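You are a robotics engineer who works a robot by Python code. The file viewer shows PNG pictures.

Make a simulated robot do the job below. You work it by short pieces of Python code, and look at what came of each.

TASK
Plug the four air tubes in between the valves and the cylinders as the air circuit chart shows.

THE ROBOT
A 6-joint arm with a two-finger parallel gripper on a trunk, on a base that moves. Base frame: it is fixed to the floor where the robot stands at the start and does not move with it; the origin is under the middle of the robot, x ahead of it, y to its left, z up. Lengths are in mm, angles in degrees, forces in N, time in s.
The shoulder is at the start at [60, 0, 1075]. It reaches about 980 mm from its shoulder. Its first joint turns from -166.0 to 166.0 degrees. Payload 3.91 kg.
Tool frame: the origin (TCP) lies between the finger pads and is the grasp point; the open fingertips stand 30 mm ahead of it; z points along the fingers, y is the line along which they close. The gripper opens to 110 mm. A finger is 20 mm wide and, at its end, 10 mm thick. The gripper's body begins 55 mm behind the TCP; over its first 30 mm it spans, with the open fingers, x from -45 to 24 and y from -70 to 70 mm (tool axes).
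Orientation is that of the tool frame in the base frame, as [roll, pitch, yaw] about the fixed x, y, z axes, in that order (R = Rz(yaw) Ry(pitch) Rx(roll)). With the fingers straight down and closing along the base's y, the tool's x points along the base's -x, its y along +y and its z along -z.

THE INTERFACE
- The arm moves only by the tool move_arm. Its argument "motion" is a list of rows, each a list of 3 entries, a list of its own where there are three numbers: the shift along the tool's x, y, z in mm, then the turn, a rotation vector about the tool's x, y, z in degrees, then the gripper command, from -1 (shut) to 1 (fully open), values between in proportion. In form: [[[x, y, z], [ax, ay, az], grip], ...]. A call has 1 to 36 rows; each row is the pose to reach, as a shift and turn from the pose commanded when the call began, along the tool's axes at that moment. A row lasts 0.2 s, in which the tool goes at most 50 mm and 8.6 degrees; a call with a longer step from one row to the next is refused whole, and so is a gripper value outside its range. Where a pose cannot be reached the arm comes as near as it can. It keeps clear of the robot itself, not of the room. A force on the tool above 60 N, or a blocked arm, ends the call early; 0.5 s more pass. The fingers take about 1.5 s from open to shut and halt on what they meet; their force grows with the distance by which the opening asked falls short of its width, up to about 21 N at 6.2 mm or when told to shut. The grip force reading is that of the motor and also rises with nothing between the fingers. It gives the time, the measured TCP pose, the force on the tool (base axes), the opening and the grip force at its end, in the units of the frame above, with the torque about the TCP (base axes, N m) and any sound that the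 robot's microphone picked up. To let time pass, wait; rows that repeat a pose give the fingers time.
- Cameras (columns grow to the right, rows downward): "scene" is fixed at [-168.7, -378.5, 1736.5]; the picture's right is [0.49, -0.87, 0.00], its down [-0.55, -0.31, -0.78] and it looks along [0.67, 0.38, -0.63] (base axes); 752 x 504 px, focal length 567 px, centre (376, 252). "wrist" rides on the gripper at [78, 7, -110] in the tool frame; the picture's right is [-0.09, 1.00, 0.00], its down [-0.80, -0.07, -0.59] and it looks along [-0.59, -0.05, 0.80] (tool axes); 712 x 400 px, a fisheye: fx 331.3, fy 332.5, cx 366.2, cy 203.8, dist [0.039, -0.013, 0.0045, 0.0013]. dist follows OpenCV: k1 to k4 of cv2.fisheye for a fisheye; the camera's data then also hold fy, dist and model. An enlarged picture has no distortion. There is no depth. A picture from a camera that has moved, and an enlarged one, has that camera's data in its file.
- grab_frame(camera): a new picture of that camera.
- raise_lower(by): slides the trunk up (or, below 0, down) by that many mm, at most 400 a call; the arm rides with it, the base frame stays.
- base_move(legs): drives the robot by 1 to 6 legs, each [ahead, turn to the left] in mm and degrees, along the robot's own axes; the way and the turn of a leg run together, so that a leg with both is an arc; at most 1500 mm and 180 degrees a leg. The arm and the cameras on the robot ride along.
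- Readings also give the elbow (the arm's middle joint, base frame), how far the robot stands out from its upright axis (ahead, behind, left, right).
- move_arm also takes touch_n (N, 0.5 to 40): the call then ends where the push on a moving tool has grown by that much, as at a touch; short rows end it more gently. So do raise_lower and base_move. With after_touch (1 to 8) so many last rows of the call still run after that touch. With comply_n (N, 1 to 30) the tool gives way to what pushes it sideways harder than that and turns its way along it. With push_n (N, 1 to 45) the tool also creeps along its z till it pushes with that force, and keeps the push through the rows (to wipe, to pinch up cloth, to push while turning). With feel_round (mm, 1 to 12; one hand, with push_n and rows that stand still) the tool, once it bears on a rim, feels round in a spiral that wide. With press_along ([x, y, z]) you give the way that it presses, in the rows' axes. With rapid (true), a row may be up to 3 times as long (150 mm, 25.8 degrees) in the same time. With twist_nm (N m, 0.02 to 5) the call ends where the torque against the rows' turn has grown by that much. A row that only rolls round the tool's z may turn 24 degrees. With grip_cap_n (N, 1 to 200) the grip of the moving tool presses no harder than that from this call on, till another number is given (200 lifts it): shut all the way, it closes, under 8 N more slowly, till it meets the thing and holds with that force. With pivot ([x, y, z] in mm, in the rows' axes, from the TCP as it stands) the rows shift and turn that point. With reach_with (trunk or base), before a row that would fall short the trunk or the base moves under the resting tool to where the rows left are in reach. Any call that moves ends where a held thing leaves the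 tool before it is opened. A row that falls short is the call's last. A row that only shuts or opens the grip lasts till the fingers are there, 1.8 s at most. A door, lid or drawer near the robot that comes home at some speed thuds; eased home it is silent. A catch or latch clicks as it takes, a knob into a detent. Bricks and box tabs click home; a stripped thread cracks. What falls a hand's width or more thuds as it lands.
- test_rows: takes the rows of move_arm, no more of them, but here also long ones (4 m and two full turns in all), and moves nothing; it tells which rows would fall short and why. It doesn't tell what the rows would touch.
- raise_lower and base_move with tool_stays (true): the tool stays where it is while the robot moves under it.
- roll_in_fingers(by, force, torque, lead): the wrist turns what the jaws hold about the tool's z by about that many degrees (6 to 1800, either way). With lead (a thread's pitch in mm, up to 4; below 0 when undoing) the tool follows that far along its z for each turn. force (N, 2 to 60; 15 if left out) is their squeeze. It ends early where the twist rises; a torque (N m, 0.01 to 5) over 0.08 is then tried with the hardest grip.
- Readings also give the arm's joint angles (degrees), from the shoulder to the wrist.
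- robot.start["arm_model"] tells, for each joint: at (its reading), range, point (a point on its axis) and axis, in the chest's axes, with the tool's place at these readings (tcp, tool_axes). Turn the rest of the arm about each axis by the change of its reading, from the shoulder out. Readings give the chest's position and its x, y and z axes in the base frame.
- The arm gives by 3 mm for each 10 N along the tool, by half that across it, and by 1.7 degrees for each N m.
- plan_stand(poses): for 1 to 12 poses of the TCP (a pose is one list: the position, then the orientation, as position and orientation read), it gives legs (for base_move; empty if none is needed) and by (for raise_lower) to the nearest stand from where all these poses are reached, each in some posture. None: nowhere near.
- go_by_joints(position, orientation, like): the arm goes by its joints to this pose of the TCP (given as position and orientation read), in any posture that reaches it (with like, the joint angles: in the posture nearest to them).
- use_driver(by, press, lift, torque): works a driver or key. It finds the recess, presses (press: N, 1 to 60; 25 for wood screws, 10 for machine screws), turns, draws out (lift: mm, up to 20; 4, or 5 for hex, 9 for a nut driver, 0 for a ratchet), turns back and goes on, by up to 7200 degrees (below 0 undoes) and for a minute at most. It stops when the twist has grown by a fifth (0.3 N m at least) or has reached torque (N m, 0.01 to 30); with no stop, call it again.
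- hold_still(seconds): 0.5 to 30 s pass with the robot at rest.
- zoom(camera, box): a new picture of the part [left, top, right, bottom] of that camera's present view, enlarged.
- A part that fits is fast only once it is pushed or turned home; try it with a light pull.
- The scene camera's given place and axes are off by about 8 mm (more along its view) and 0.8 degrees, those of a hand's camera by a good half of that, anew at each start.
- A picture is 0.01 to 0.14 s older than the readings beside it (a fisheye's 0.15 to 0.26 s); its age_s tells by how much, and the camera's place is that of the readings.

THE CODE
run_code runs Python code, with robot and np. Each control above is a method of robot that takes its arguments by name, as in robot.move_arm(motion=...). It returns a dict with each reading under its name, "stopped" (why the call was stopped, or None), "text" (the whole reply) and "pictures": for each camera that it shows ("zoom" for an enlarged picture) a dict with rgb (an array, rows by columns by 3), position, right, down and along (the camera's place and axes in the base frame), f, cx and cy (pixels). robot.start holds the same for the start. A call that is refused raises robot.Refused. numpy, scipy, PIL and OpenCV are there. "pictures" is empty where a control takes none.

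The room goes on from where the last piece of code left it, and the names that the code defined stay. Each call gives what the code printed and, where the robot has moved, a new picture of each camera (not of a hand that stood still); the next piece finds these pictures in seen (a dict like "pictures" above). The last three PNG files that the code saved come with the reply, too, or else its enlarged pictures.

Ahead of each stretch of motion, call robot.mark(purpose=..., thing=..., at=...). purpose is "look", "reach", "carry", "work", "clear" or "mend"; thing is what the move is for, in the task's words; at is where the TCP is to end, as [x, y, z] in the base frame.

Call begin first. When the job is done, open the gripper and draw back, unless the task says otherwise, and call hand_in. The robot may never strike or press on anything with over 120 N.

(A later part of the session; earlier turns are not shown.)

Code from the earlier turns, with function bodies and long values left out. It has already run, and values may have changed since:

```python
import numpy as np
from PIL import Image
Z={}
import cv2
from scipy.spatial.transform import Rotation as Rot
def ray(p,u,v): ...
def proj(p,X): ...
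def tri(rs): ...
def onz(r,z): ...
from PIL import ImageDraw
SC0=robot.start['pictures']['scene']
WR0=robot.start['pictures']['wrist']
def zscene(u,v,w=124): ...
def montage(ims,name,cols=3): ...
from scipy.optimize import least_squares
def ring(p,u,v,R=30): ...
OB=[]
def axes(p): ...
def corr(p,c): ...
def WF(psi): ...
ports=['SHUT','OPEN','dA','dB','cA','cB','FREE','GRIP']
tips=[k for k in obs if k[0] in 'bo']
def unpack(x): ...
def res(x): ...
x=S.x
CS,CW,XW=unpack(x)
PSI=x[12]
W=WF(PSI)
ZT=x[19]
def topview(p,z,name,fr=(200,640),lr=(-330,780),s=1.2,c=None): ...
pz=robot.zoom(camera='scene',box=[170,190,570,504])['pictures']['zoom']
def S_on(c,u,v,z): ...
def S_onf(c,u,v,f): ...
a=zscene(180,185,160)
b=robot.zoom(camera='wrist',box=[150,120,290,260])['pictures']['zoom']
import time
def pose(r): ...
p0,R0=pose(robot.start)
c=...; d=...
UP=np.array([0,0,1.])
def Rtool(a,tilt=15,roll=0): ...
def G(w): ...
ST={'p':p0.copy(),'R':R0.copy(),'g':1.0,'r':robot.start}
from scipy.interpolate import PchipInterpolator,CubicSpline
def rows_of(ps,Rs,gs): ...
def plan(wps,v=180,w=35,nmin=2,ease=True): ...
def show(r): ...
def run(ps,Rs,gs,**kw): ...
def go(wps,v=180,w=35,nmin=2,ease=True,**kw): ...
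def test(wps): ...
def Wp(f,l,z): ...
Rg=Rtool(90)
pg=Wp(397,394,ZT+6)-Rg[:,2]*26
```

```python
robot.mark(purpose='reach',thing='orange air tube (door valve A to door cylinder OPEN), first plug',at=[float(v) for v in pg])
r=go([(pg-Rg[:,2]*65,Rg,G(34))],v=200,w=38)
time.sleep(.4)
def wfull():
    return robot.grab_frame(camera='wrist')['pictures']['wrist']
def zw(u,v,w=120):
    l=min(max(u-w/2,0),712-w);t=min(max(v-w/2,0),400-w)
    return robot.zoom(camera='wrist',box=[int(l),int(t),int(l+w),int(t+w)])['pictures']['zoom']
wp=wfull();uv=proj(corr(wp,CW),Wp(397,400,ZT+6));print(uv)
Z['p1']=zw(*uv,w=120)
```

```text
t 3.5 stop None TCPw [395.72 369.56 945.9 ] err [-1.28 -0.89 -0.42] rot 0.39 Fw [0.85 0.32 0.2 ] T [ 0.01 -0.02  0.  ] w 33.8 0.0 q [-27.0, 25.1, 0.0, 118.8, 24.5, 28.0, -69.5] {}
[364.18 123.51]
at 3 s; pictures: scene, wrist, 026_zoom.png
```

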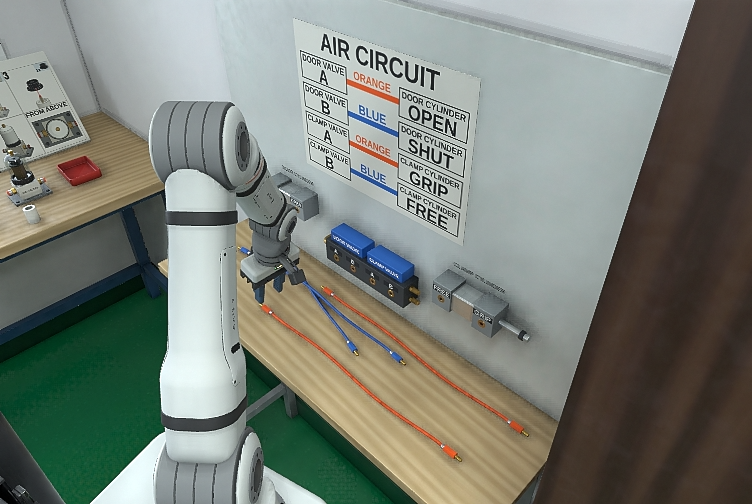

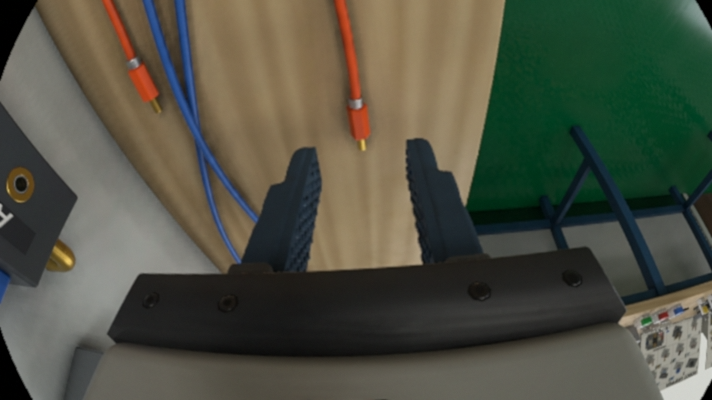

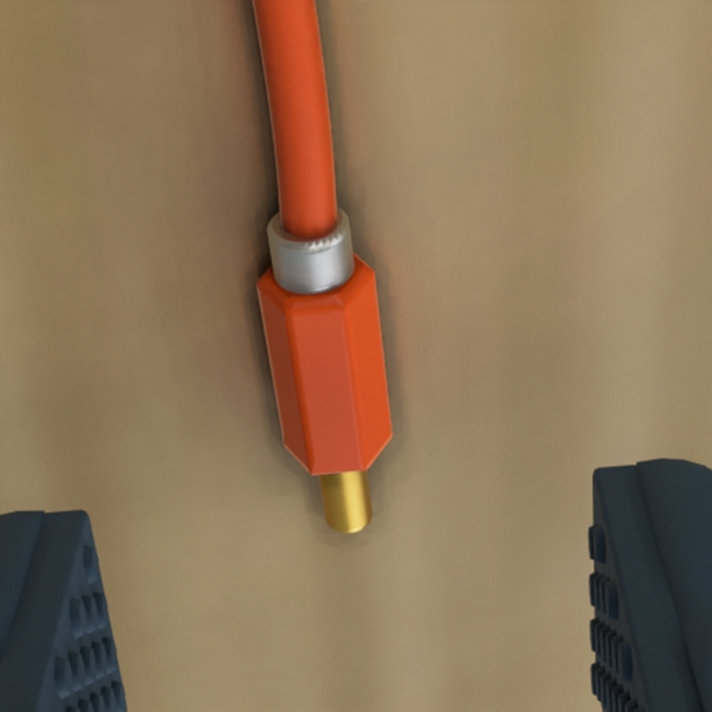

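```python
Z['p1a']=zw(40,184,80);Z['p1b']=zw(148,90,80);Z['p1s']=zscene(272,280,124)
POSE={'p1':pose(ST['r'])}
montage([Z['p1a']['rgb'],Z['p1b']['rgb']],'m1.png',2);Image.fromarray(cv2.resize(Z['p1s']['rgb'],None,fx=2,fy=2,interpolation=cv2.INTER_CUBIC)).save('m2.png')
for k in('p1','p1a'):print({a:v for a,v in Z[k].items() if a!='rgb'})
p,R=POSE['p1'];print(R.T@(Z['p1']['position']-p),R.T@axes(Z['p1'])); print(R0.T@(WR0['position']-p0),R0.T@axes(WR0))
print(ST['r']['text'])
```

```text
{'position': array([ 443.4,  159.1, 1031.2]), 'right': array([-0.94,  0.33,  0.02]), 'down': array([0.22, 0.58, 0.78]), 'along': array([ 0.25,  0.74, -0.62]), 'f': 1825.5, 'cx': 368.9, 'cy': 826.1, 'age_s': 0.189}
{'position': array([ 443.4,  159.1, 1031.2]), 'right': array([-0.94,  0.33,  0.02]), 'down': array([0.22, 0.58, 0.78]), 'along': array([ 0.25,  0.74, -0.62]), 'f': 991.7, 'cx': 1829.3, 'cy': 455.3, 'age_s': 0.189}
[  77.49    7.38 -109.46] [[-0.09 -0.8  -0.59]
 [ 1.   -0.07 -0.05]
 [-0.   -0.59  0.8 ]]
[  78.3     6.51 -108.71] [[-0.09 -0.8  -0.59]
 [ 1.   -0.07 -0.05]
 [-0.   -0.6   0.8 ]]
time_s: 3.5
position: [476.3, 257.5, 945.9]
orientation: [-179.9, 15.2, -104.3]
ft_force: [0.9, 0.1, 0.2]
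wrist_torque: [0.0, -0.02, 0.0]
grip_width: 33.8
finger_force: 0.0
joint angles: [-27.0, 25.1, 0.0, 118.8, 24.5, 28.0, -69.5]
elbow: [243.3, 94.0, 1420.3]
joints allow a turn about the tool's z of: [240.0, -100.0]
trunk travel left (down, up): [-500.0, 110.0]
robot x, y, heading: [1.8, -1.1, -0.1]
stands out: [533.0, 260.0, 288.0, 263.0]
chest position: [-0.2, 0.0, 1073.6]
chest axes: [[1.0, 0.0, -0.0002], [0.0, 1.0, -0.0001], [0.0002, 0.0001, 1.0]]
at 3 s; pictures: m1.png, m2.png
```

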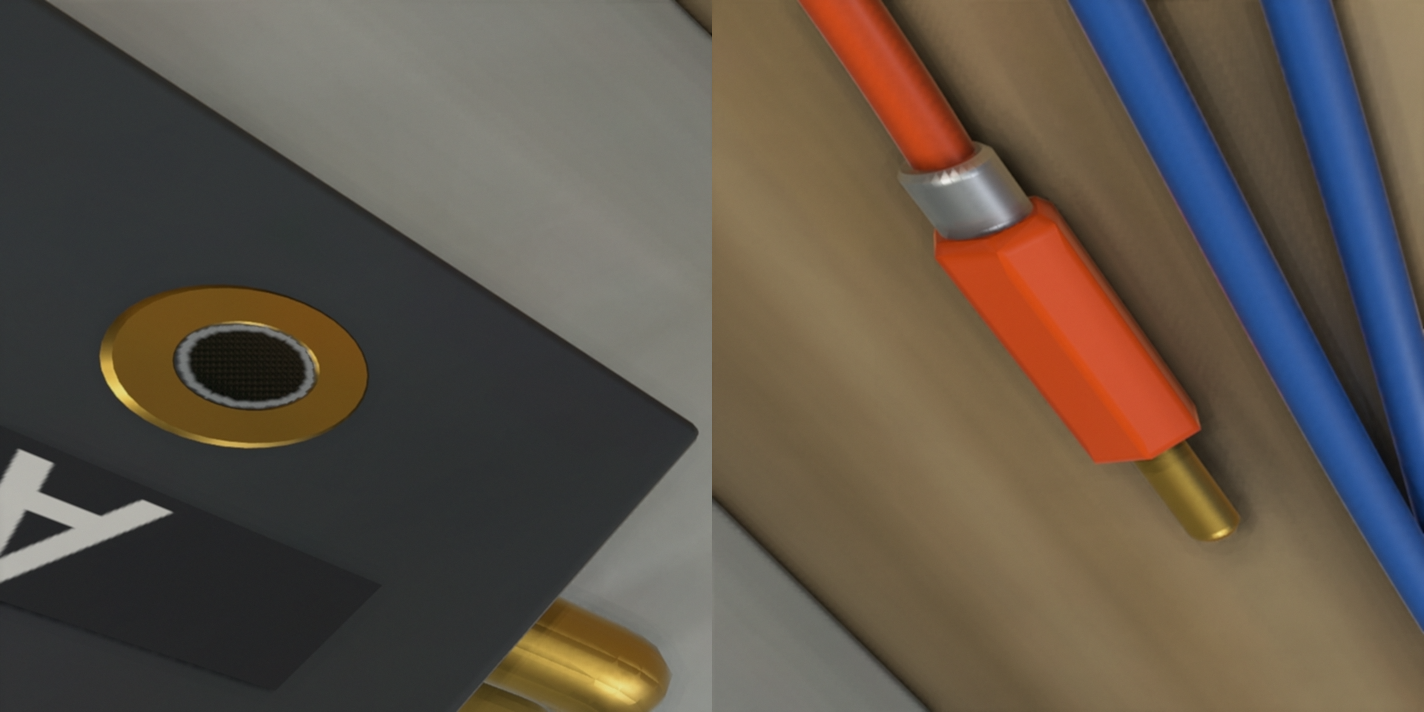

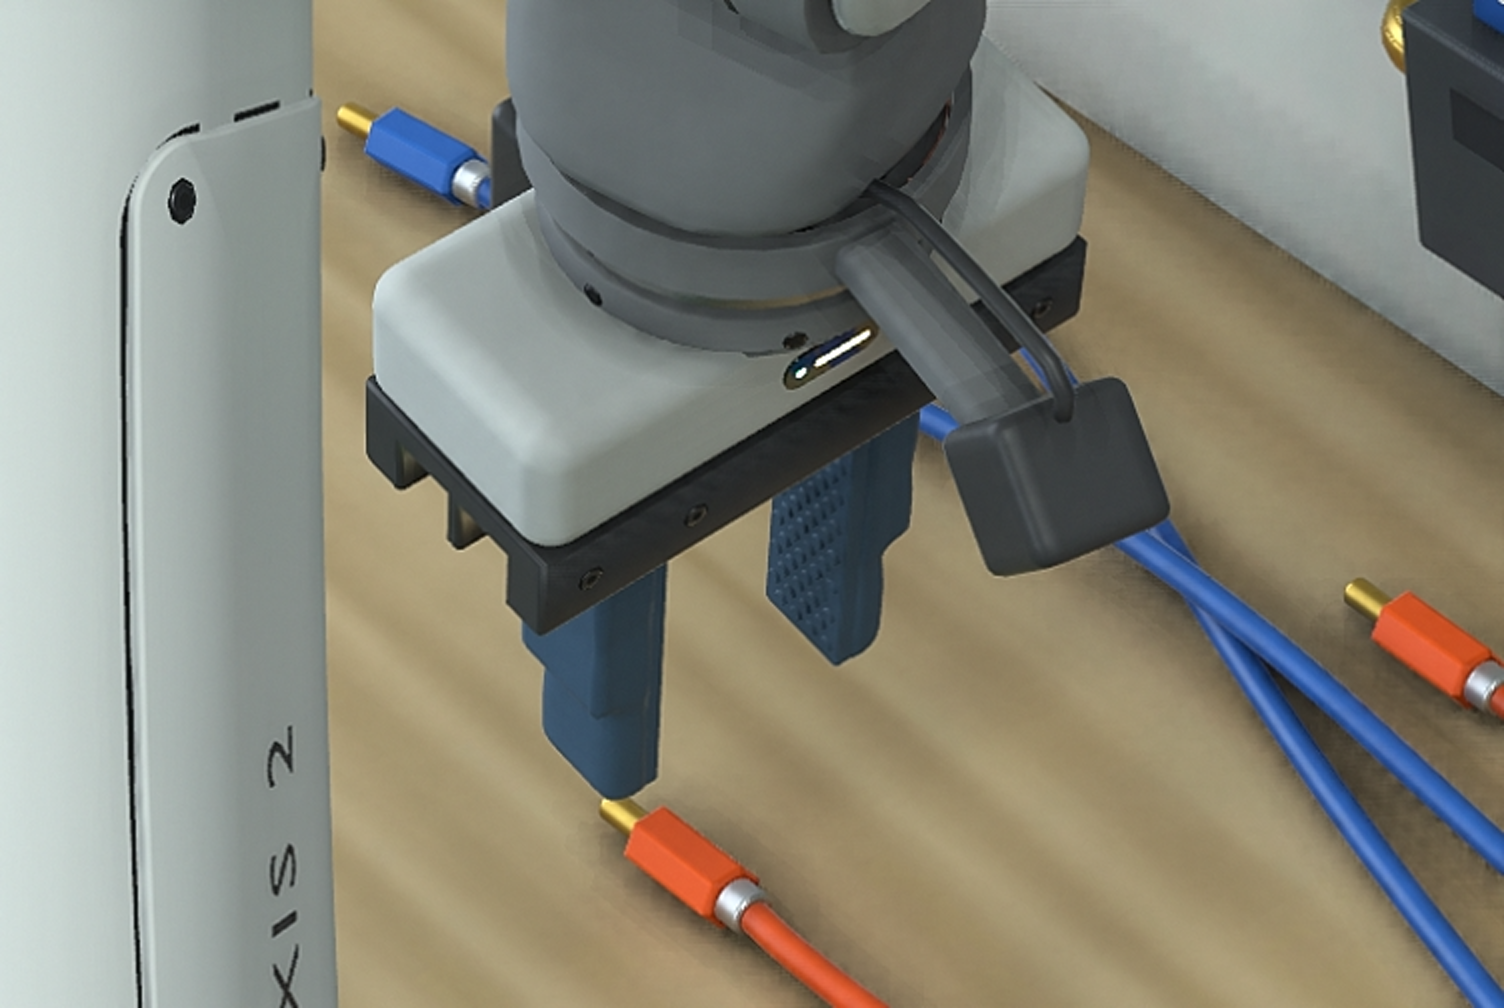

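```python
OB+=[('dA','w',Z['p1a'],240.5,366,2.5),('o1L','w',Z['p1b'],1221.5-712,526,4),('o2L','w',Z['p1'],348.5,520,3)]
# finger corners: (pose key, kind, picture, u,v, sx, sy, opening)
POSE['0']=(p0,R0)
FO=[('0','w',Z['fL'],501.5,221.5,1,-1,109.9),('0','w',Z['fL'],551.5,362.5,-1,-1,109.9),('0','w',Z['fR'],107.5,150.5,1,1,109.9),('0','w',Z['fR'],86.5,294.5,-1,1,109.9),
('p1','w',Z['p1'],87,512,1,-1,33.8),('p1','w',Z['p1'],593.5,469,1,1,33.8),('p1','s',Z['p1s'],767/2,596/2,-1,-1,33.8),('p1','s',Z['p1s'],835/2,665/2,1,-1,33.8)]
def vkey(p): return tuple(np.round(np.r_[p['position'],p['along']],3))
def solveBA(x_init,verbose=True):
    views=sorted({vkey(o[2]) for o in OB if o[1]=='w'})
    vi={k:i for i,k in enumerate(views)}
    def res2(y):
        cs,cw,X=unpack(y[:49]);fx,fy,fz,ha=y[49:53];dv=y[53:].reshape(-1,6);r=[]
        for n in tips: X[n]=X[n]+[0,0,ha-7]
        for n,k,p,u,v,sg in OB:
            q=corr(p,cs) if k=='s' else corr(p,cw+dv[vi[vkey(p)]])
            r+=list((proj(q,X[n])-[u,v])/sg)
        for key,k,p,u,v,sx,sy,w_ in FO:
            pp,RR=POSE[key];Xt=np.array([sx*fx,sy*(w_/2+fy),fz])
            if k=='w':
                M=axes(p);Rt=M@MCAM.T;pt=p['position']-Rt@PCAM
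                r+=list((proj(corr(p,cw),pt+Rt@Xt)-[u,v])/3)
            else: r+=list((proj(corr(p,cs),pp+RR@Xt)-[u,v])/3)
        r+=list(cs/[5,5,8,.5,.5,.5])+list(cw/[3,3,4,.3,.3,.3])+[(fx-10)/.5,(fy-2)/2,(fz-30)/.7,(ha-6)/1]+list((dv/[.3,.3,.3,.07,.07,.07]).ravel())
        return np.array(r)
    y0=np.r_[x_init[:49],10,2,30,6,np.zeros(6*len(views))]
    S=least_squares(res2,y0,x_scale='jac',loss='soft_l1');y=S.x
    if verbose:
        sd=np.sqrt(np.diag(np.linalg.inv(S.jac.T@S.jac)))
        print('cost',S.cost,len(S.fun),'max',np.abs(S.fun).max(),np.argmax(np.abs(S.fun)));print('cs',y[:6],'cw',y[6:12]);print(y[12:20],y[20:28],y[49:53]);print('sd',sd[:28])
    return y,S
PCAM=np.array([78,7,-109.6]);MCAM=(POSE['p1'][1].T@axes(Z['p1'])+R0.T@axes(WR0))/2
U,_,Vt=np.linalg.svd(MCAM);MCAM=U@Vt
PCAM=(POSE['p1'][1].T@(Z['p1']['position']-POSE['p1'][0])+R0.T@(WR0['position']-p0))/2
y,S=solveBA(x);print(S.fun[70:92].round(1));print(dict(zip(tips,y[28:44].reshape(-1,2))))
print(MCAM.round(4).tolist(),PCAM)
```

```text
cost 9.46610154528532 120 max 1.3406647619225682 94
cs [ -1.73  -1.61 -10.73   0.4   -0.3    0.26] cw [ 1.89 -0.53 -0.21 -0.2  -0.15  0.11]
[ -14.75  547.42  547.06  594.03  959.41 1027.51 1027.58  852.83] [540.92 450.31 325.17 272.86 214.22 161.66  36.31 -54.72] [10.05  4.15 30.26  6.09]
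sd [3.45 3.42 4.68 0.16 0.16 0.18 0.6  0.58 1.33 0.12 0.19 0.14 0.24 1.77 1.66 2.97 1.2  2.15 1.52 1.81 4.14 3.74 2.24 2.24 2.27 2.3  2.51 2.68]
[ 0.3 -0.1 -0.3  0.1  0.1  0.1 -1.  -0.2 -0.2  0.1  0.7 -1.1  0.8 -0.4  1.   0.3 -0.9  0.5 -0.6  0.2 -0.   0.9]
{'b1L': array([568.63, 702.12]), 'b2L': array([483.28, 629.95]), 'o1L': array([531.3 , 367.26]), 'o2L': array([397.68, 422.29]), 'b1R': array([445.93, 157.08]), 'b2R': array([495.45,  71.53]), 'o1R': array([ 527.32, -194.45]), 'o2R': array([ 405.43, -139.87])}
[[-0.0894, -0.801, -0.592], [0.996, -0.0725, -0.0523], [-0.001, -0.5943, 0.8042]] [  77.9     6.95 -109.09]
at 3 s; pictures: none, as the robot has not moved
```

```python
def adopt(y):
    global CS,CW,XW,PSI,W,ZT,YB
    YB=y;CS,CW,XW=unpack(y[:49]);PSI=y[12];W=WF(PSI);ZT=y[19]
adopt(y)
def Won(p,u,v,z,c=None): return W.T@onz(ray(corr(p,CW if c is None else c),u,v),z)
print(Won(Z['p1'],316.5,304,ZT+12),Won(Z['p1'],339,472,ZT+12),Won(Z['p1'],257,287,ZT+6),Won(Z['p1'],377,277,ZT+6),Won(Z['p1'],283,443,ZT+6),Won(Z['p1'],393,434,ZT+6))
hf=Won(Z['p1'],339,472,ZT+12)
Rg=Rtool(90);pg=Wp(hf[0],hf[1]-14,ZT+6)-Rg[:,2]*27.5
r=go([(pg+UP*4,Rg,G(30))],v=90)
ps=[pg+UP*(4-i*1.0) for i in range(1,10)]
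r=run(ps,[Rg]*9,[G(30)]*9,touch_n=2)
```

```text
[398.14 385.52 864.83] [397.98 409.14 864.83] [404.88 386.96 858.83] [391.56 386.98 858.83] [404.66 409.11 858.83] [391.4  409.08 858.83]
t 5.1 stop None TCPw [398.71 387.78 890.5 ] err [ 0.74 -0.24  1.11] rot 0.11 Fw [ 1.2  -1.03 -0.5 ] T [0.04 0.   0.03] w 29.8 0.0 q [-28.5, 33.0, 0.0, 117.3, 30.2, 22.0, -74.2] {}
time_s: 7.5
position: [483.7, 274.9, 881.3]
orientation: [-179.9, 15.0, -104.9]
ft_force: [-0.1, 0.7, -0.4]
wrist_torque: [-0.01, 0.01, 0.0]
grip_width: 29.9
finger_force: 0.2
joint angles: [-28.6, 34.0, 0.0, 117.1, 31.3, 21.3, -75.3]
elbow: [286.3, 119.7, 1382.0]
joints allow a turn about the tool's z of: [250.0, -90.0]
trunk travel left (down, up): [-500.0, 110.0]
robot x, y, heading: [1.8, -1.1, -0.1]
stands out: [540.0, 260.0, 306.0, 263.0]
chest position: [-0.3, -0.1, 1073.6]
chest axes: [[1.0, 0.0, -0.0001], [0.0, 1.0, 0.0], [0.0001, 0.0, 1.0]]
stopped in row 9: the force on the tool changed by as much as was asked; the commanded pose now lies on the row's line, as far along as the tool got
t 7.5 stop stopped in row 9: the force on the tool changed by as much as was asked; the commanded pose now lies on the row's line, as far along as the tool got TCPw [397.78 388.99 881.3 ] err [0. 0. 0.] rot 0.0 Fw [-0.27  0.65 -0.4 ] T [-0.01  0.01  0.  ] w 29.9 0.2 q [-28.6, 34.0, 0.0, 117.1, 31.3, 21.3, -75.3] {}
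at 7 s; pictures: scene, wrist
```

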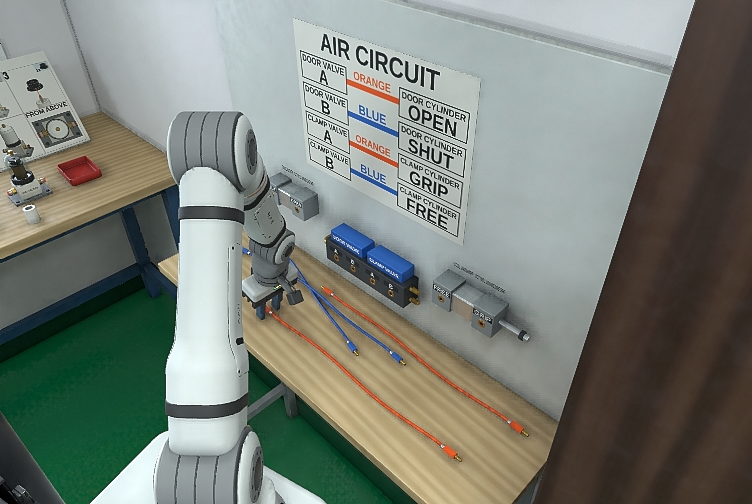

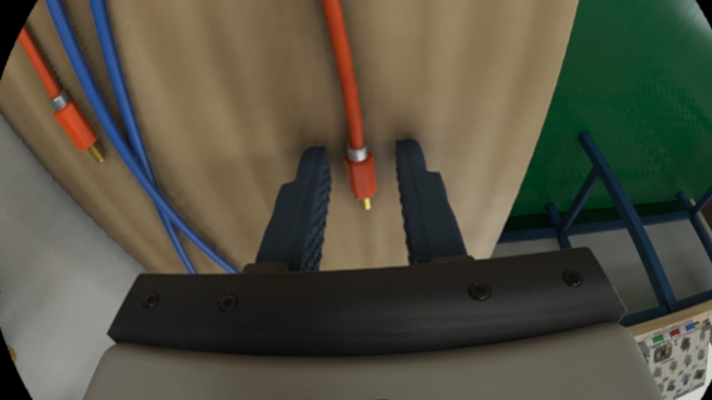

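```python
Z['p2']=zw(362,178,100);Z['p2b']=zw(80,130,90);POSE['p2']=pose(ST['r']);Z['p2s']=zscene(268,305,124)
p,R=POSE['p2'];print(R.T@(Z['p2']['position']-p))
def tcp_from_cam(pic):
    Rt=axes(pic)@MCAM.T;return pic['position']-Rt@PCAM,Rt
print(W.T@tcp_from_cam(Z['p2'])[0])
montage([Z['p2']['rgb'],Z['p2b']['rgb']],'m1.png',2);Image.fromarray(cv2.resize(Z['p2s']['rgb'],None,fx=2,fy=2,interpolation=cv2.INTER_CUBIC)).save('m2.png')
```

```text
[  76.43    6.62 -108.8 ]
[397.54 390.56 881.45]
at 7 s; pictures: m1.png, m2.png
```

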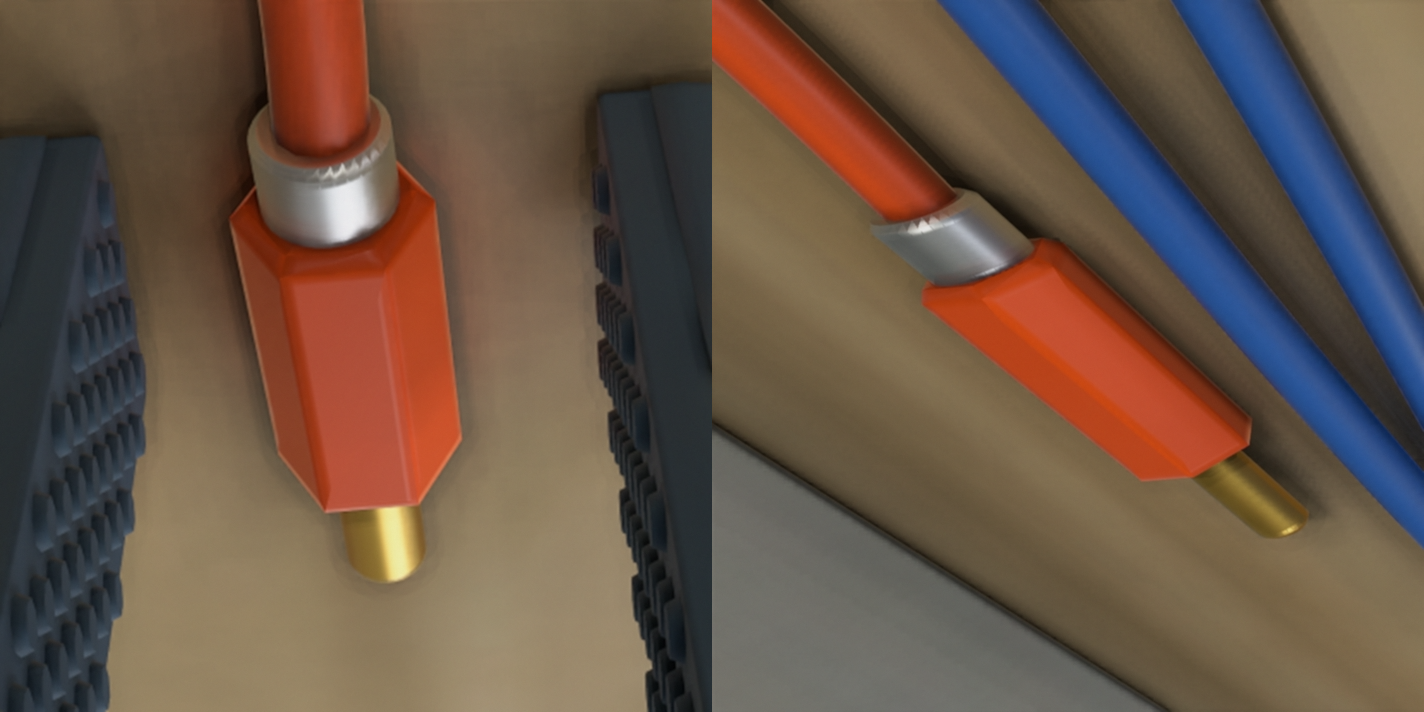

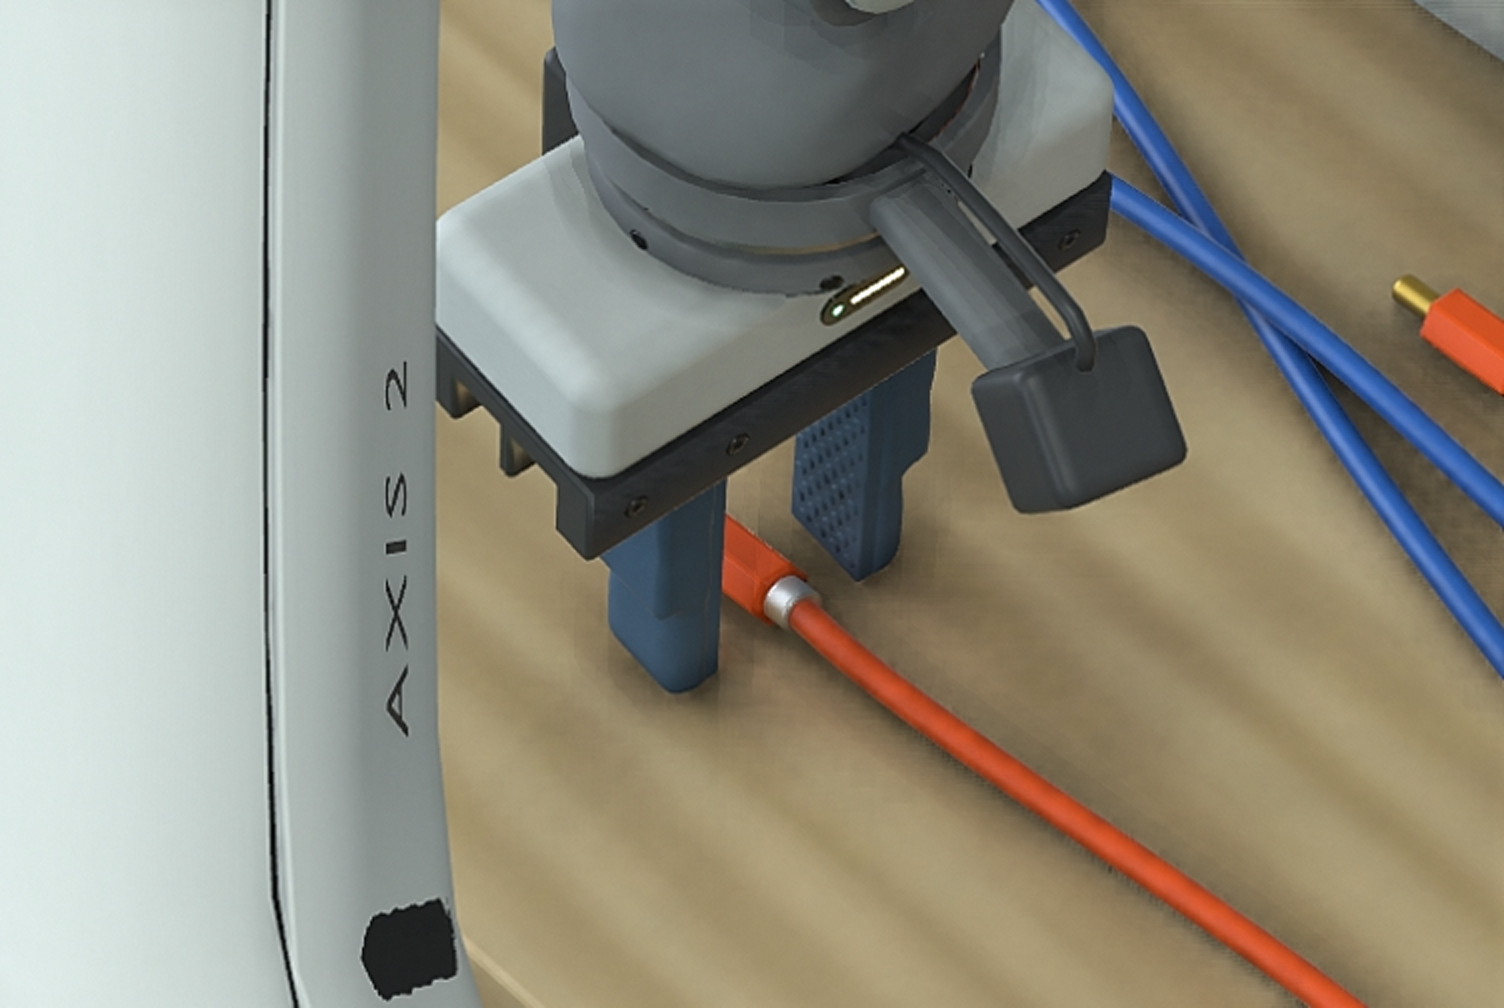

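```python
OB+=[('o1L','w',Z['p2b'],1290-712,521,4),('o2L','w',Z['p2'],387.5,560,4)]
FO+=[('p2','w',Z['p2'],100,138,1,-1,29.9),('p2','w',Z['p2'],599,95,1,1,29.9),('p2','s',Z['p2s'],793/2,512/2,-1,-1,29.9),('p2','s',Z['p2s'],860/2,581/2,1,-1,29.9)]
y,S=solveBA(YB);adopt(y)
for a,b in [((288,305),(287,282)),((345,304),(385,274)),((311,474),(325,512)),((367,470),(418,503)),((283,443),(279,453)),((393,434),(461,437)),((257,287),(230,220)),((377,277),(436,202))]:
    X,e=tri([ray(corr(Z['p1'],CW),*a),ray(corr(Z['p2'],CW),*b)]);print(W.T@X,e)
```

```text
cost 27.823960367231358 138 max 7.965923516383687 88
cs [-2.35  1.03  3.15  0.49 -0.47  0.15] cw [ 1.01 -0.7   5.05 -0.09  0.13  0.06]
[ -14.61  547.1   547.08  594.06  956.81 1023.95 1023.87  850.54] [542.18 452.13 327.55 275.47 217.33 165.21  41.02 -49.22] [ 9.75  1.78 29.83  6.15]
sd [3.51 3.34 4.51 0.16 0.16 0.17 0.52 0.53 1.56 0.11 0.16 0.13 0.23 1.67 1.54 2.86 1.26 2.19 1.62 1.79 3.98 3.61 2.16 2.17 2.2  2.24 2.49 2.65]
[401.55 380.41 871.94] [0.1, 0.1]
[396.05 382.14 870.16] [0.3, 0.3]
[402.1  406.93 866.89] [0.2, 0.2]
[395.87 407.81 865.95] [0.3, 0.3]
[405.12 405.83 862.42] [0.1, 0.1]
[392.69 406.61 861.48] [0.4, 0.4]
[405.53 385.22 861.55] [0.2, 0.2]
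[392.94 386.04 860.47] [0.4, 0.4]
at 7 s; pictures: none, as the robot has not moved
```

```python
ST['p']=np.r_[pg[:2],881.3];ST['R']=Rg
r=run([ST['p']+UP*.6]*2,[Rg]*2,[G(24),-1])
time.sleep(.5)
Z['g1']=zw(362,178,100)
print(robot.grab_frame(camera='scene')['text'])
```

```text
t 8.4 stop None TCPw [399.86 387.66 882.7 ] err [0.92 0.64 0.8 ] rot 0.15 Fw [ 0.27 -0.24 -0.2 ] T [0.   0.   0.01] w 11.4 20.9 q [-28.6, 33.9, 0.0, 117.1, 31.1, 21.4, -75.1] {}
taken
at 8 s; pictures: scene, wrist, 038_zoom.png
```

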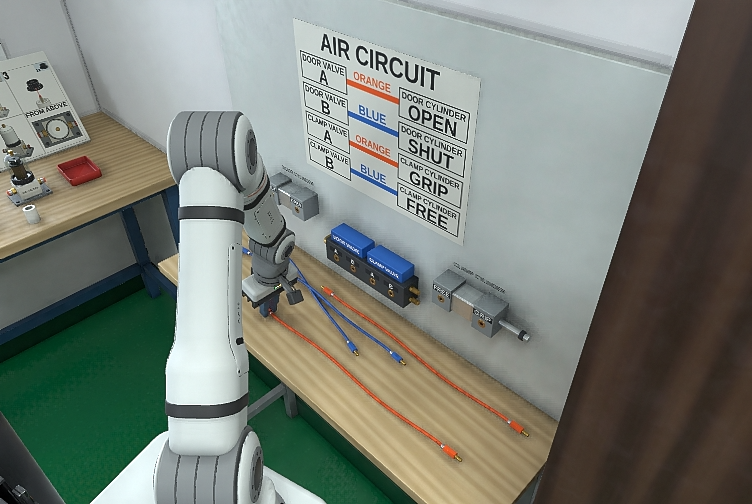

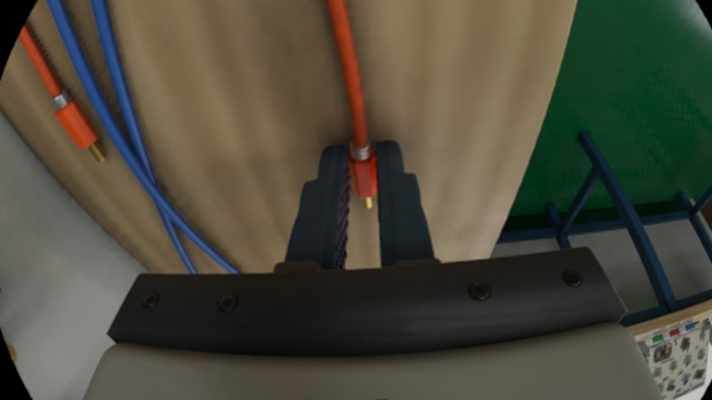

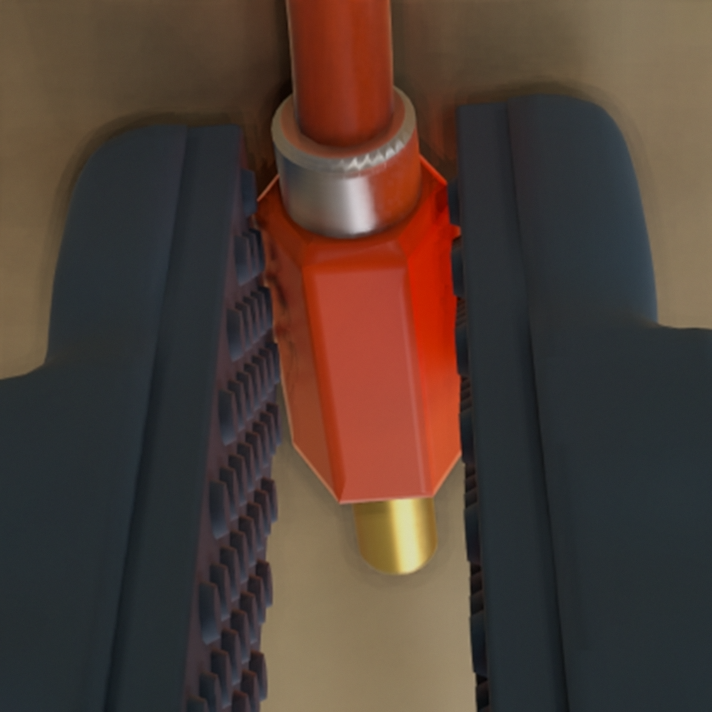

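```python
def tcp_for(f,l,z,R,s=27.0): return Wp(f,l,z)-R[:,2]*s
pO=W.T@XW['OPEN'];R00=Rtool(0)
robot.mark(purpose='carry',thing='orange air tube, first plug, to door cylinder OPEN',at=[float(v) for v in tcp_for(pO[0]-14,pO[1],pO[2],R00)])
r=go([(ST['p']+Wp(4,4,30),Rtool(88),-1),(tcp_for(445,425,965,Rtool(60)),Rtool(60),-1),(tcp_for(468,445,1005,Rtool(30)),Rtool(30),-1)],v=140,w=30)
```

```text
t 11.3 stop None TCPw [ 460.69  441.75 1031.4 ] err [-1.26  0.24  0.32] rot 0.25 Fw [-0.29  0.34 -0.3 ] T [-0.01  0.02  0.  ] w 11.4 21.3 q [-33.5, 26.8, 0.0, 98.8, -6.8, 40.3, 22.7] {}
at 11 s; pictures: scene, wrist
```

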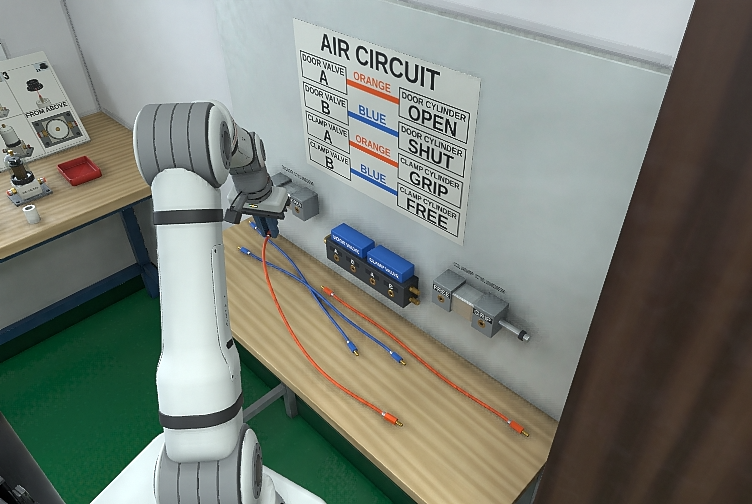

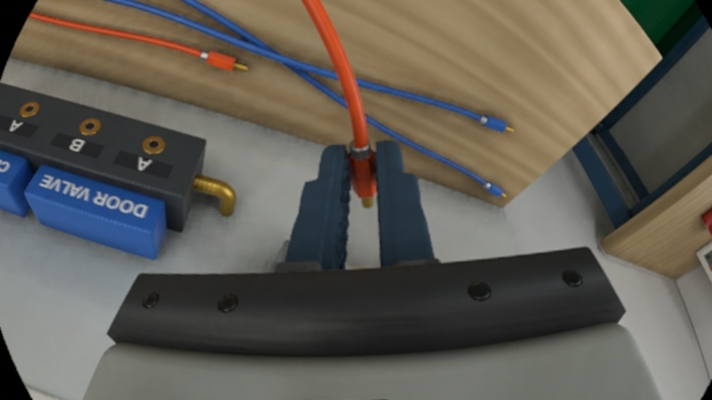

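```python
time.sleep(.3)
def avgpic(pic,r=None,wc=1.0):
    "camera pose from the mean of the picture's pose, the TCP reading and the commanded pose"
    r=r or ST['r'];a=tcp_from_cam(pic);b=pose(r);c=(ST['p'],ST['R'])
    wts=np.array([1,1,wc]);wts=wts/wts.sum()
    p=wts[0]*a[0]+wts[1]*b[0]+wts[2]*c[0];R=Rot.from_matrix([a[1],b[1],c[1]]).mean(wts).as_matrix()
    q=dict(pic);q['position']=p+R@PCAM;q['right'],q['down'],q['along']=(R@MCAM).T;q['tcp']=(p,R);q['raw']=(a,b,c)
    return q
def rawdiff(q):
    a,b,c=q['raw']
    for n,k in(('cam',a),('read',b)):print(n,W.T@(k[0]-c[0]),Rot.from_matrix(c[1].T@k[1]).as_rotvec(degrees=True))
Z['c1a']=avgpic(zw(92,125,170));Z['c1b']=avgpic(zw(495,160,110));Z['c1g']=avgpic(zw(362,178,100));rawdiff(Z['c1a'])
for n in('dA','dB','cA'):
    uv=proj(corr(Z['c1a'],CW),XW[n]);a=ring(Z['c1a'],*uv,R=62);print(n,uv,np.array(a));OB.append((n,'w',Z['c1a'],a[0],a[1],1.5))
for n in('b1L','b2L'):print(n,proj(corr(Z['c1b'],CW),XW[n]))
r=go([(tcp_for(pO[0]-14-13-25,pO[1],pO[2],R00),R00,-1)],v=100,w=28)
time.sleep(.4)
Z['i1']=avgpic(zw(366,205,130));rawdiff(Z['i1'])
Z['i1s']=zscene(285,210,124)
montage([Z['c1a']['rgb'],Z['c1b']['rgb']],'m1.png',2);montage([Z['c1g']['rgb'],Z['i1']['rgb']],'m2.png',2);Image.fromarray(Z['i1s']['rgb']).save('m3.png')
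```

```text
cam [-0.35  1.17  1.56] [-0.13  0.14 -0.16]
read [-1.26  0.24  0.32] [-0.23  0.   -0.1 ]
dA [462.26 636.81] [508.03 583.16  17.57  77.64]
dB [350.92 606.51] [349.11 605.52  21.81  42.11]
cA [196.19 564.42] [192.63 562.64  22.7   56.81]
b1L [403.89 568.63]
b2L [456.46 189.55]
t 13.6 stop None TCPw [ 487.98  453.62 1050.2 ] err [-0.11  1.49  0.17] rot 0.32 Fw [-0.12  0.07  0.  ] T [0.03 0.03 0.06] w 11.4 21.2 q [-34.7, 30.8, 0.0, 89.0, -14.6, 51.2, 57.3] {}
cam [-0.61 -0.15  0.71] [ 0.1  -0.01 -0.34]
read [-0.11  1.49  0.17] [-0.08  0.1  -0.3 ]
at 14 s; pictures: scene, wrist, m1.png, m2.png, m3.png
```

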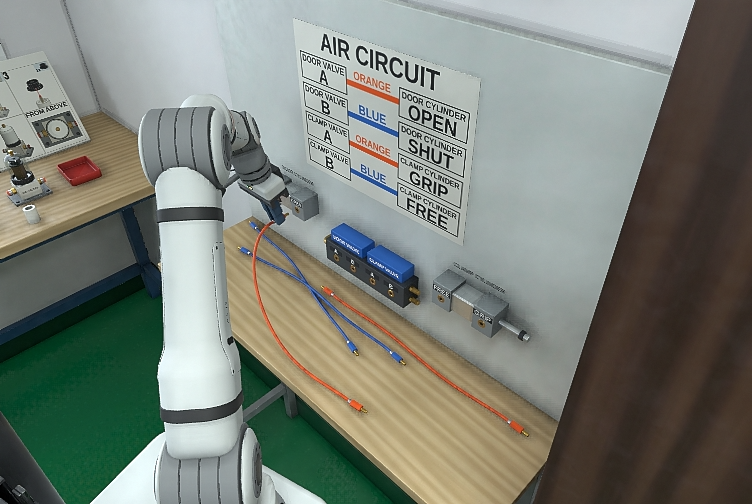

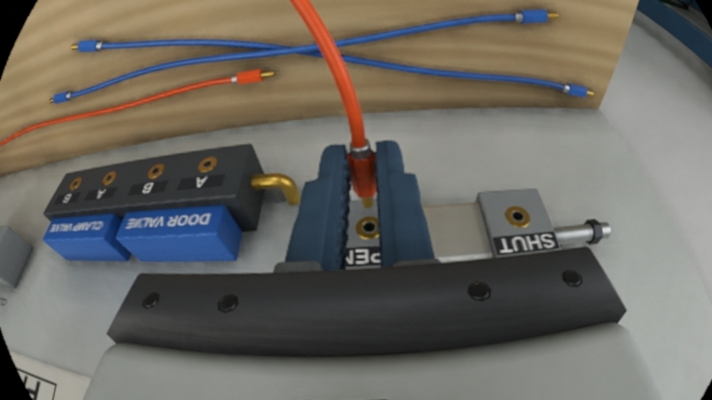

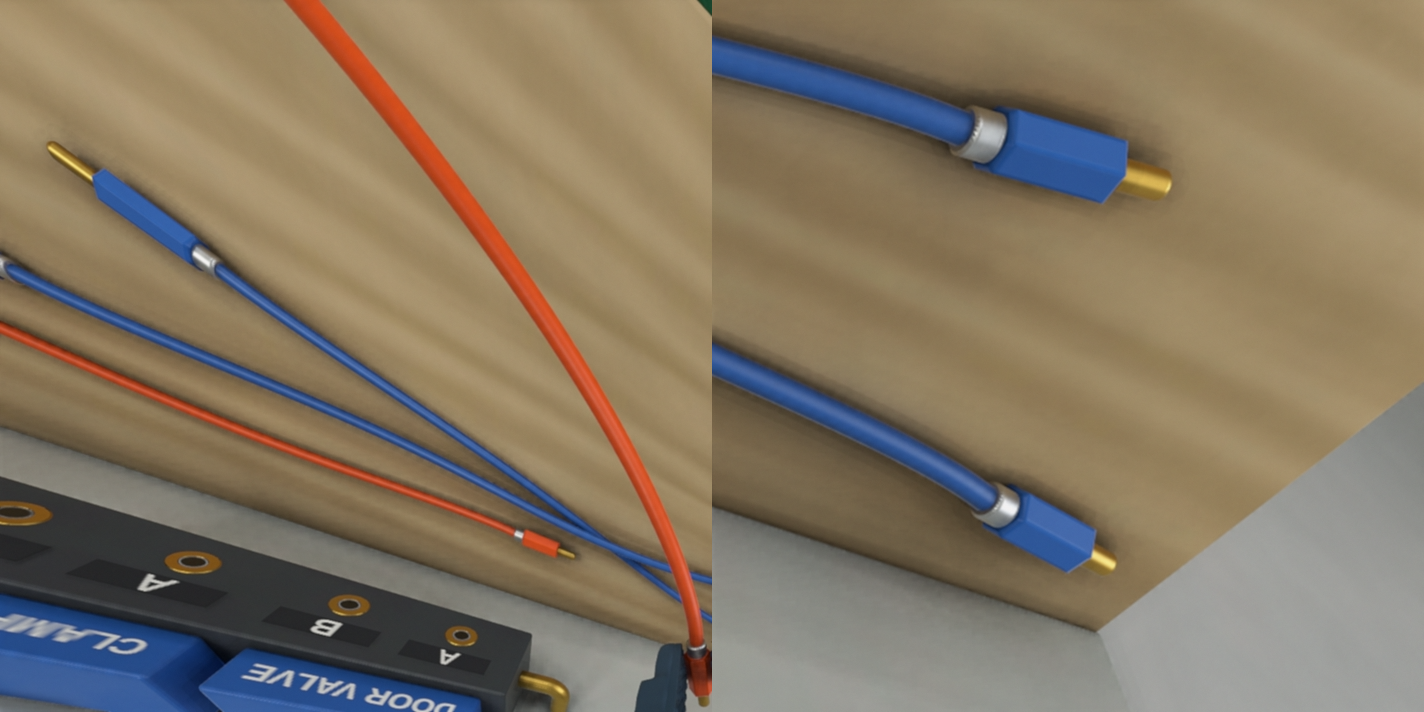

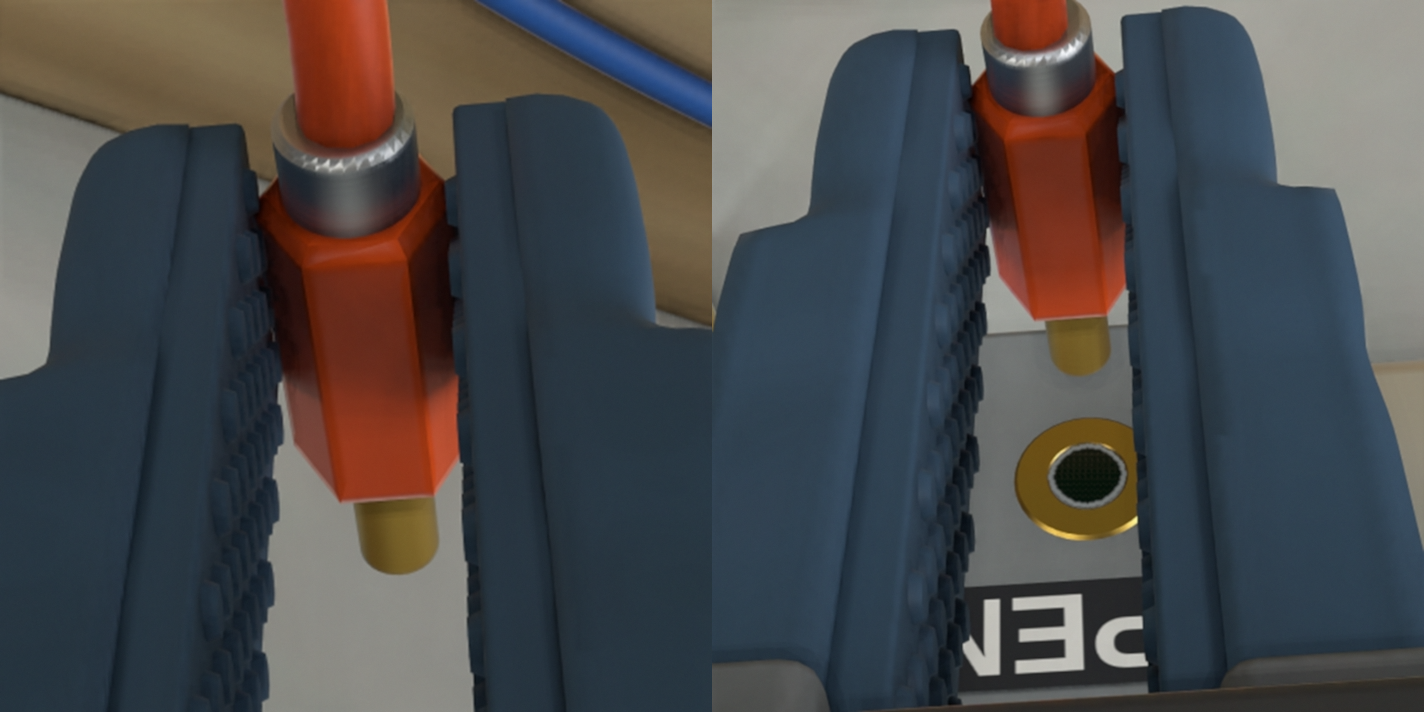

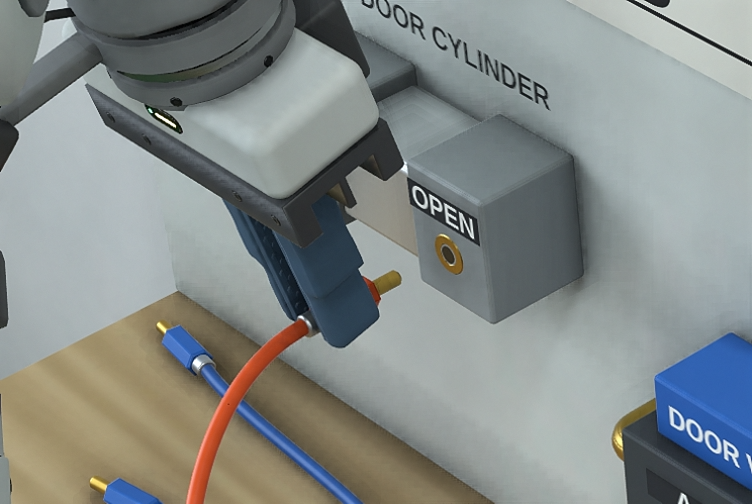

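```python
OB=[o for o in OB if not(o[0]=='dA' and o[2] is Z['c1a'])]
a=ring(Z['c1a'],461,636,R=24);OB.append(('dA','w',Z['c1a'],a[0],a[1],1.5))
OB+=[('b2L','w',Z['c1b'],1167-712,185.5,3),('b1L','w',Z['c1b'],1110-712,565,3),('b1R','w',Z['c1a'],52,146,3),('cornerL','w',Z['c1b'],1099-712,631,4),('OPEN','w',Z['i1'],376.5,479.5,2)]
def addport(n,w=70,sg=2.0,name=None):
    q=avgpic(wfull());uv=proj(corr(q,CW),XW[n]);z=avgpic(zw(*uv,w=w));uv=proj(corr(z,CW),XW[n])
    rr=np.linalg.norm(proj(corr(z,CW),XW[n]+Wp(0,8.5,0))-uv)
    a=ring(z,*uv,R=int(rr*1.9));print(n,uv,np.array(a));OB.append((n,'w',z,a[0],a[1],sg));return z
zz=[addport(n,sg=3) for n in('SHUT','dA','dB','cA','cB')]
y,S=solveBA(YB);adopt(y)
i=0
for o in OB:
    e=S.fun[i:i+2];i+=2
    if np.abs(e).max()>1.5:print(o[0],o[1],e)
print(S.fun[i:i+2*len(FO)].round(1))
Image.fromarray(cv2.resize(Z['i1s']['rgb'][210:360,300:500],None,fx=6,fy=6,interpolation=cv2.INTER_CUBIC)).save('m3.png')
```

```text
SHUT [338.8  355.64] [334.97 351.98 172.63 247.58]
dA [389.76 374.67] [387.33 359.94 109.2  183.28]
dB [390.87 373.79] [386.96 359.74  85.6  161.17]
cA [402.97 371.71] [397.34 358.47  63.83 138.09]
cB [404.39 372.43] [398.42 360.77  49.35 120.95]
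cost 31.430059902565073 176 max 8.782192728091843 114
cs [-3.31  1.02  5.99  0.46 -0.46  0.23] cw [ 0.81 -0.96  5.94 -0.13  0.21  0.04]
[ -14.65  546.41  546.35  593.24  956.25 1023.69 1023.21  850.29] [541.94 452.33 328.35 276.33 218.25 166.29  42.29 -47.74] [ 9.71  1.48 29.91  6.14]
sd [3.24 3.01 2.9  0.15 0.15 0.15 0.39 0.52 0.76 0.12 0.11 0.11 0.16 1.05 1.04 2.12 0.82 0.85 0.97 1.38 1.82 1.46 1.38 1.4  1.44 1.55 1.55 1.67]
[-0.3 -0.7  0.2  0.1 -0.1 -0.7 -0.2  0.2  8.8 -0.6 -8.1  1.2 -0.6  0.9 -0.4  1.3 -2.1  0.2  3.2  0.4  0.7 -0.3  0.5 -0.1]
at 14 s; pictures: m3.png
```

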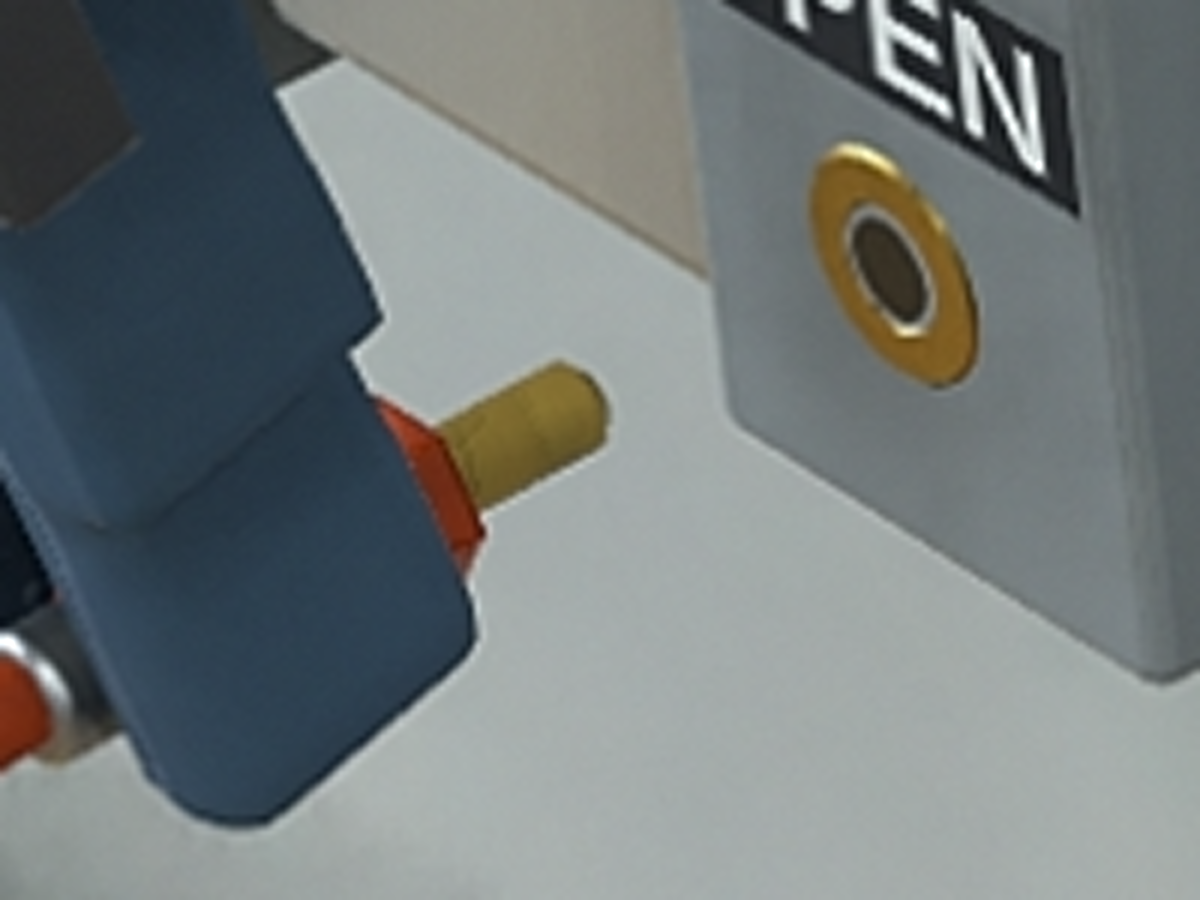

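```python
FO=[o for o in FO if not(o[0]=='p1' and o[1]=='w')]
y,S=solveBA(YB);adopt(y)
def tri2(pw,uvw,ps_,uvs):
    X,e=tri([ray(corr(pw,CW),*uvw),ray(corr(ps_,CS),*uvs)]);return X,e
T,e=tri2(Z['i1'],(368,357),Z['i1s'],(397.3,277.0));print('tip',W.T@T,e)
Q,e=tri2(Z['i1'],(376.5,479.5),Z['i1s'],(449.2,254.3));print('port',W.T@Q,e,W.T@XW['OPEN'])
print('diff',W.T@(Q-T))
p,R=Z['i1']['tcp'];print('tip in tool',R.T@(T-p),'wall-aligned',W.T@(T-p))
# tip from the wrist picture alone, with the height known from the grasp
o,d=ray(corr(Z['i1'],CW),368,357);print(W.T@(onz((o,d),p[2]-(881.9-ZT-6.1))-p))
```

```text
cost 14.03707647575519 172 max 1.606448436928209 134
cs [-3.75  0.52  6.83  0.44 -0.45  0.22] cw [ 0.85 -0.85  6.43 -0.11  0.21  0.04]
[ -14.62  546.54  546.41  593.54  956.05 1023.64 1022.98  850.07] [541.55 452.18 328.45 276.46 218.44 166.53  42.59 -47.38] [ 9.66  1.05 29.65  6.17]
sd [3.29 2.98 2.85 0.14 0.15 0.15 0.35 0.56 0.74 0.11 0.11 0.11 0.16 1.07 1.06 2.12 0.86 0.89 1.   1.42 1.81 1.46 1.38 1.4  1.44 1.54 1.54 1.66]
tip [ 523.26  452.92 1024.71] [0.2, 0.2]
port [ 546.48  452.16 1023.35] [0.0, 0.0] [ 546.41  452.18 1023.64]
diff [23.22 -0.76 -1.36]
tip in tool [-27.7    0.13  33.91] wall-aligned [ 35.52   0.23 -25.61]
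[ 35.92   0.25 -25.73]
at 14 s; pictures: none, as the robot has not moved
```

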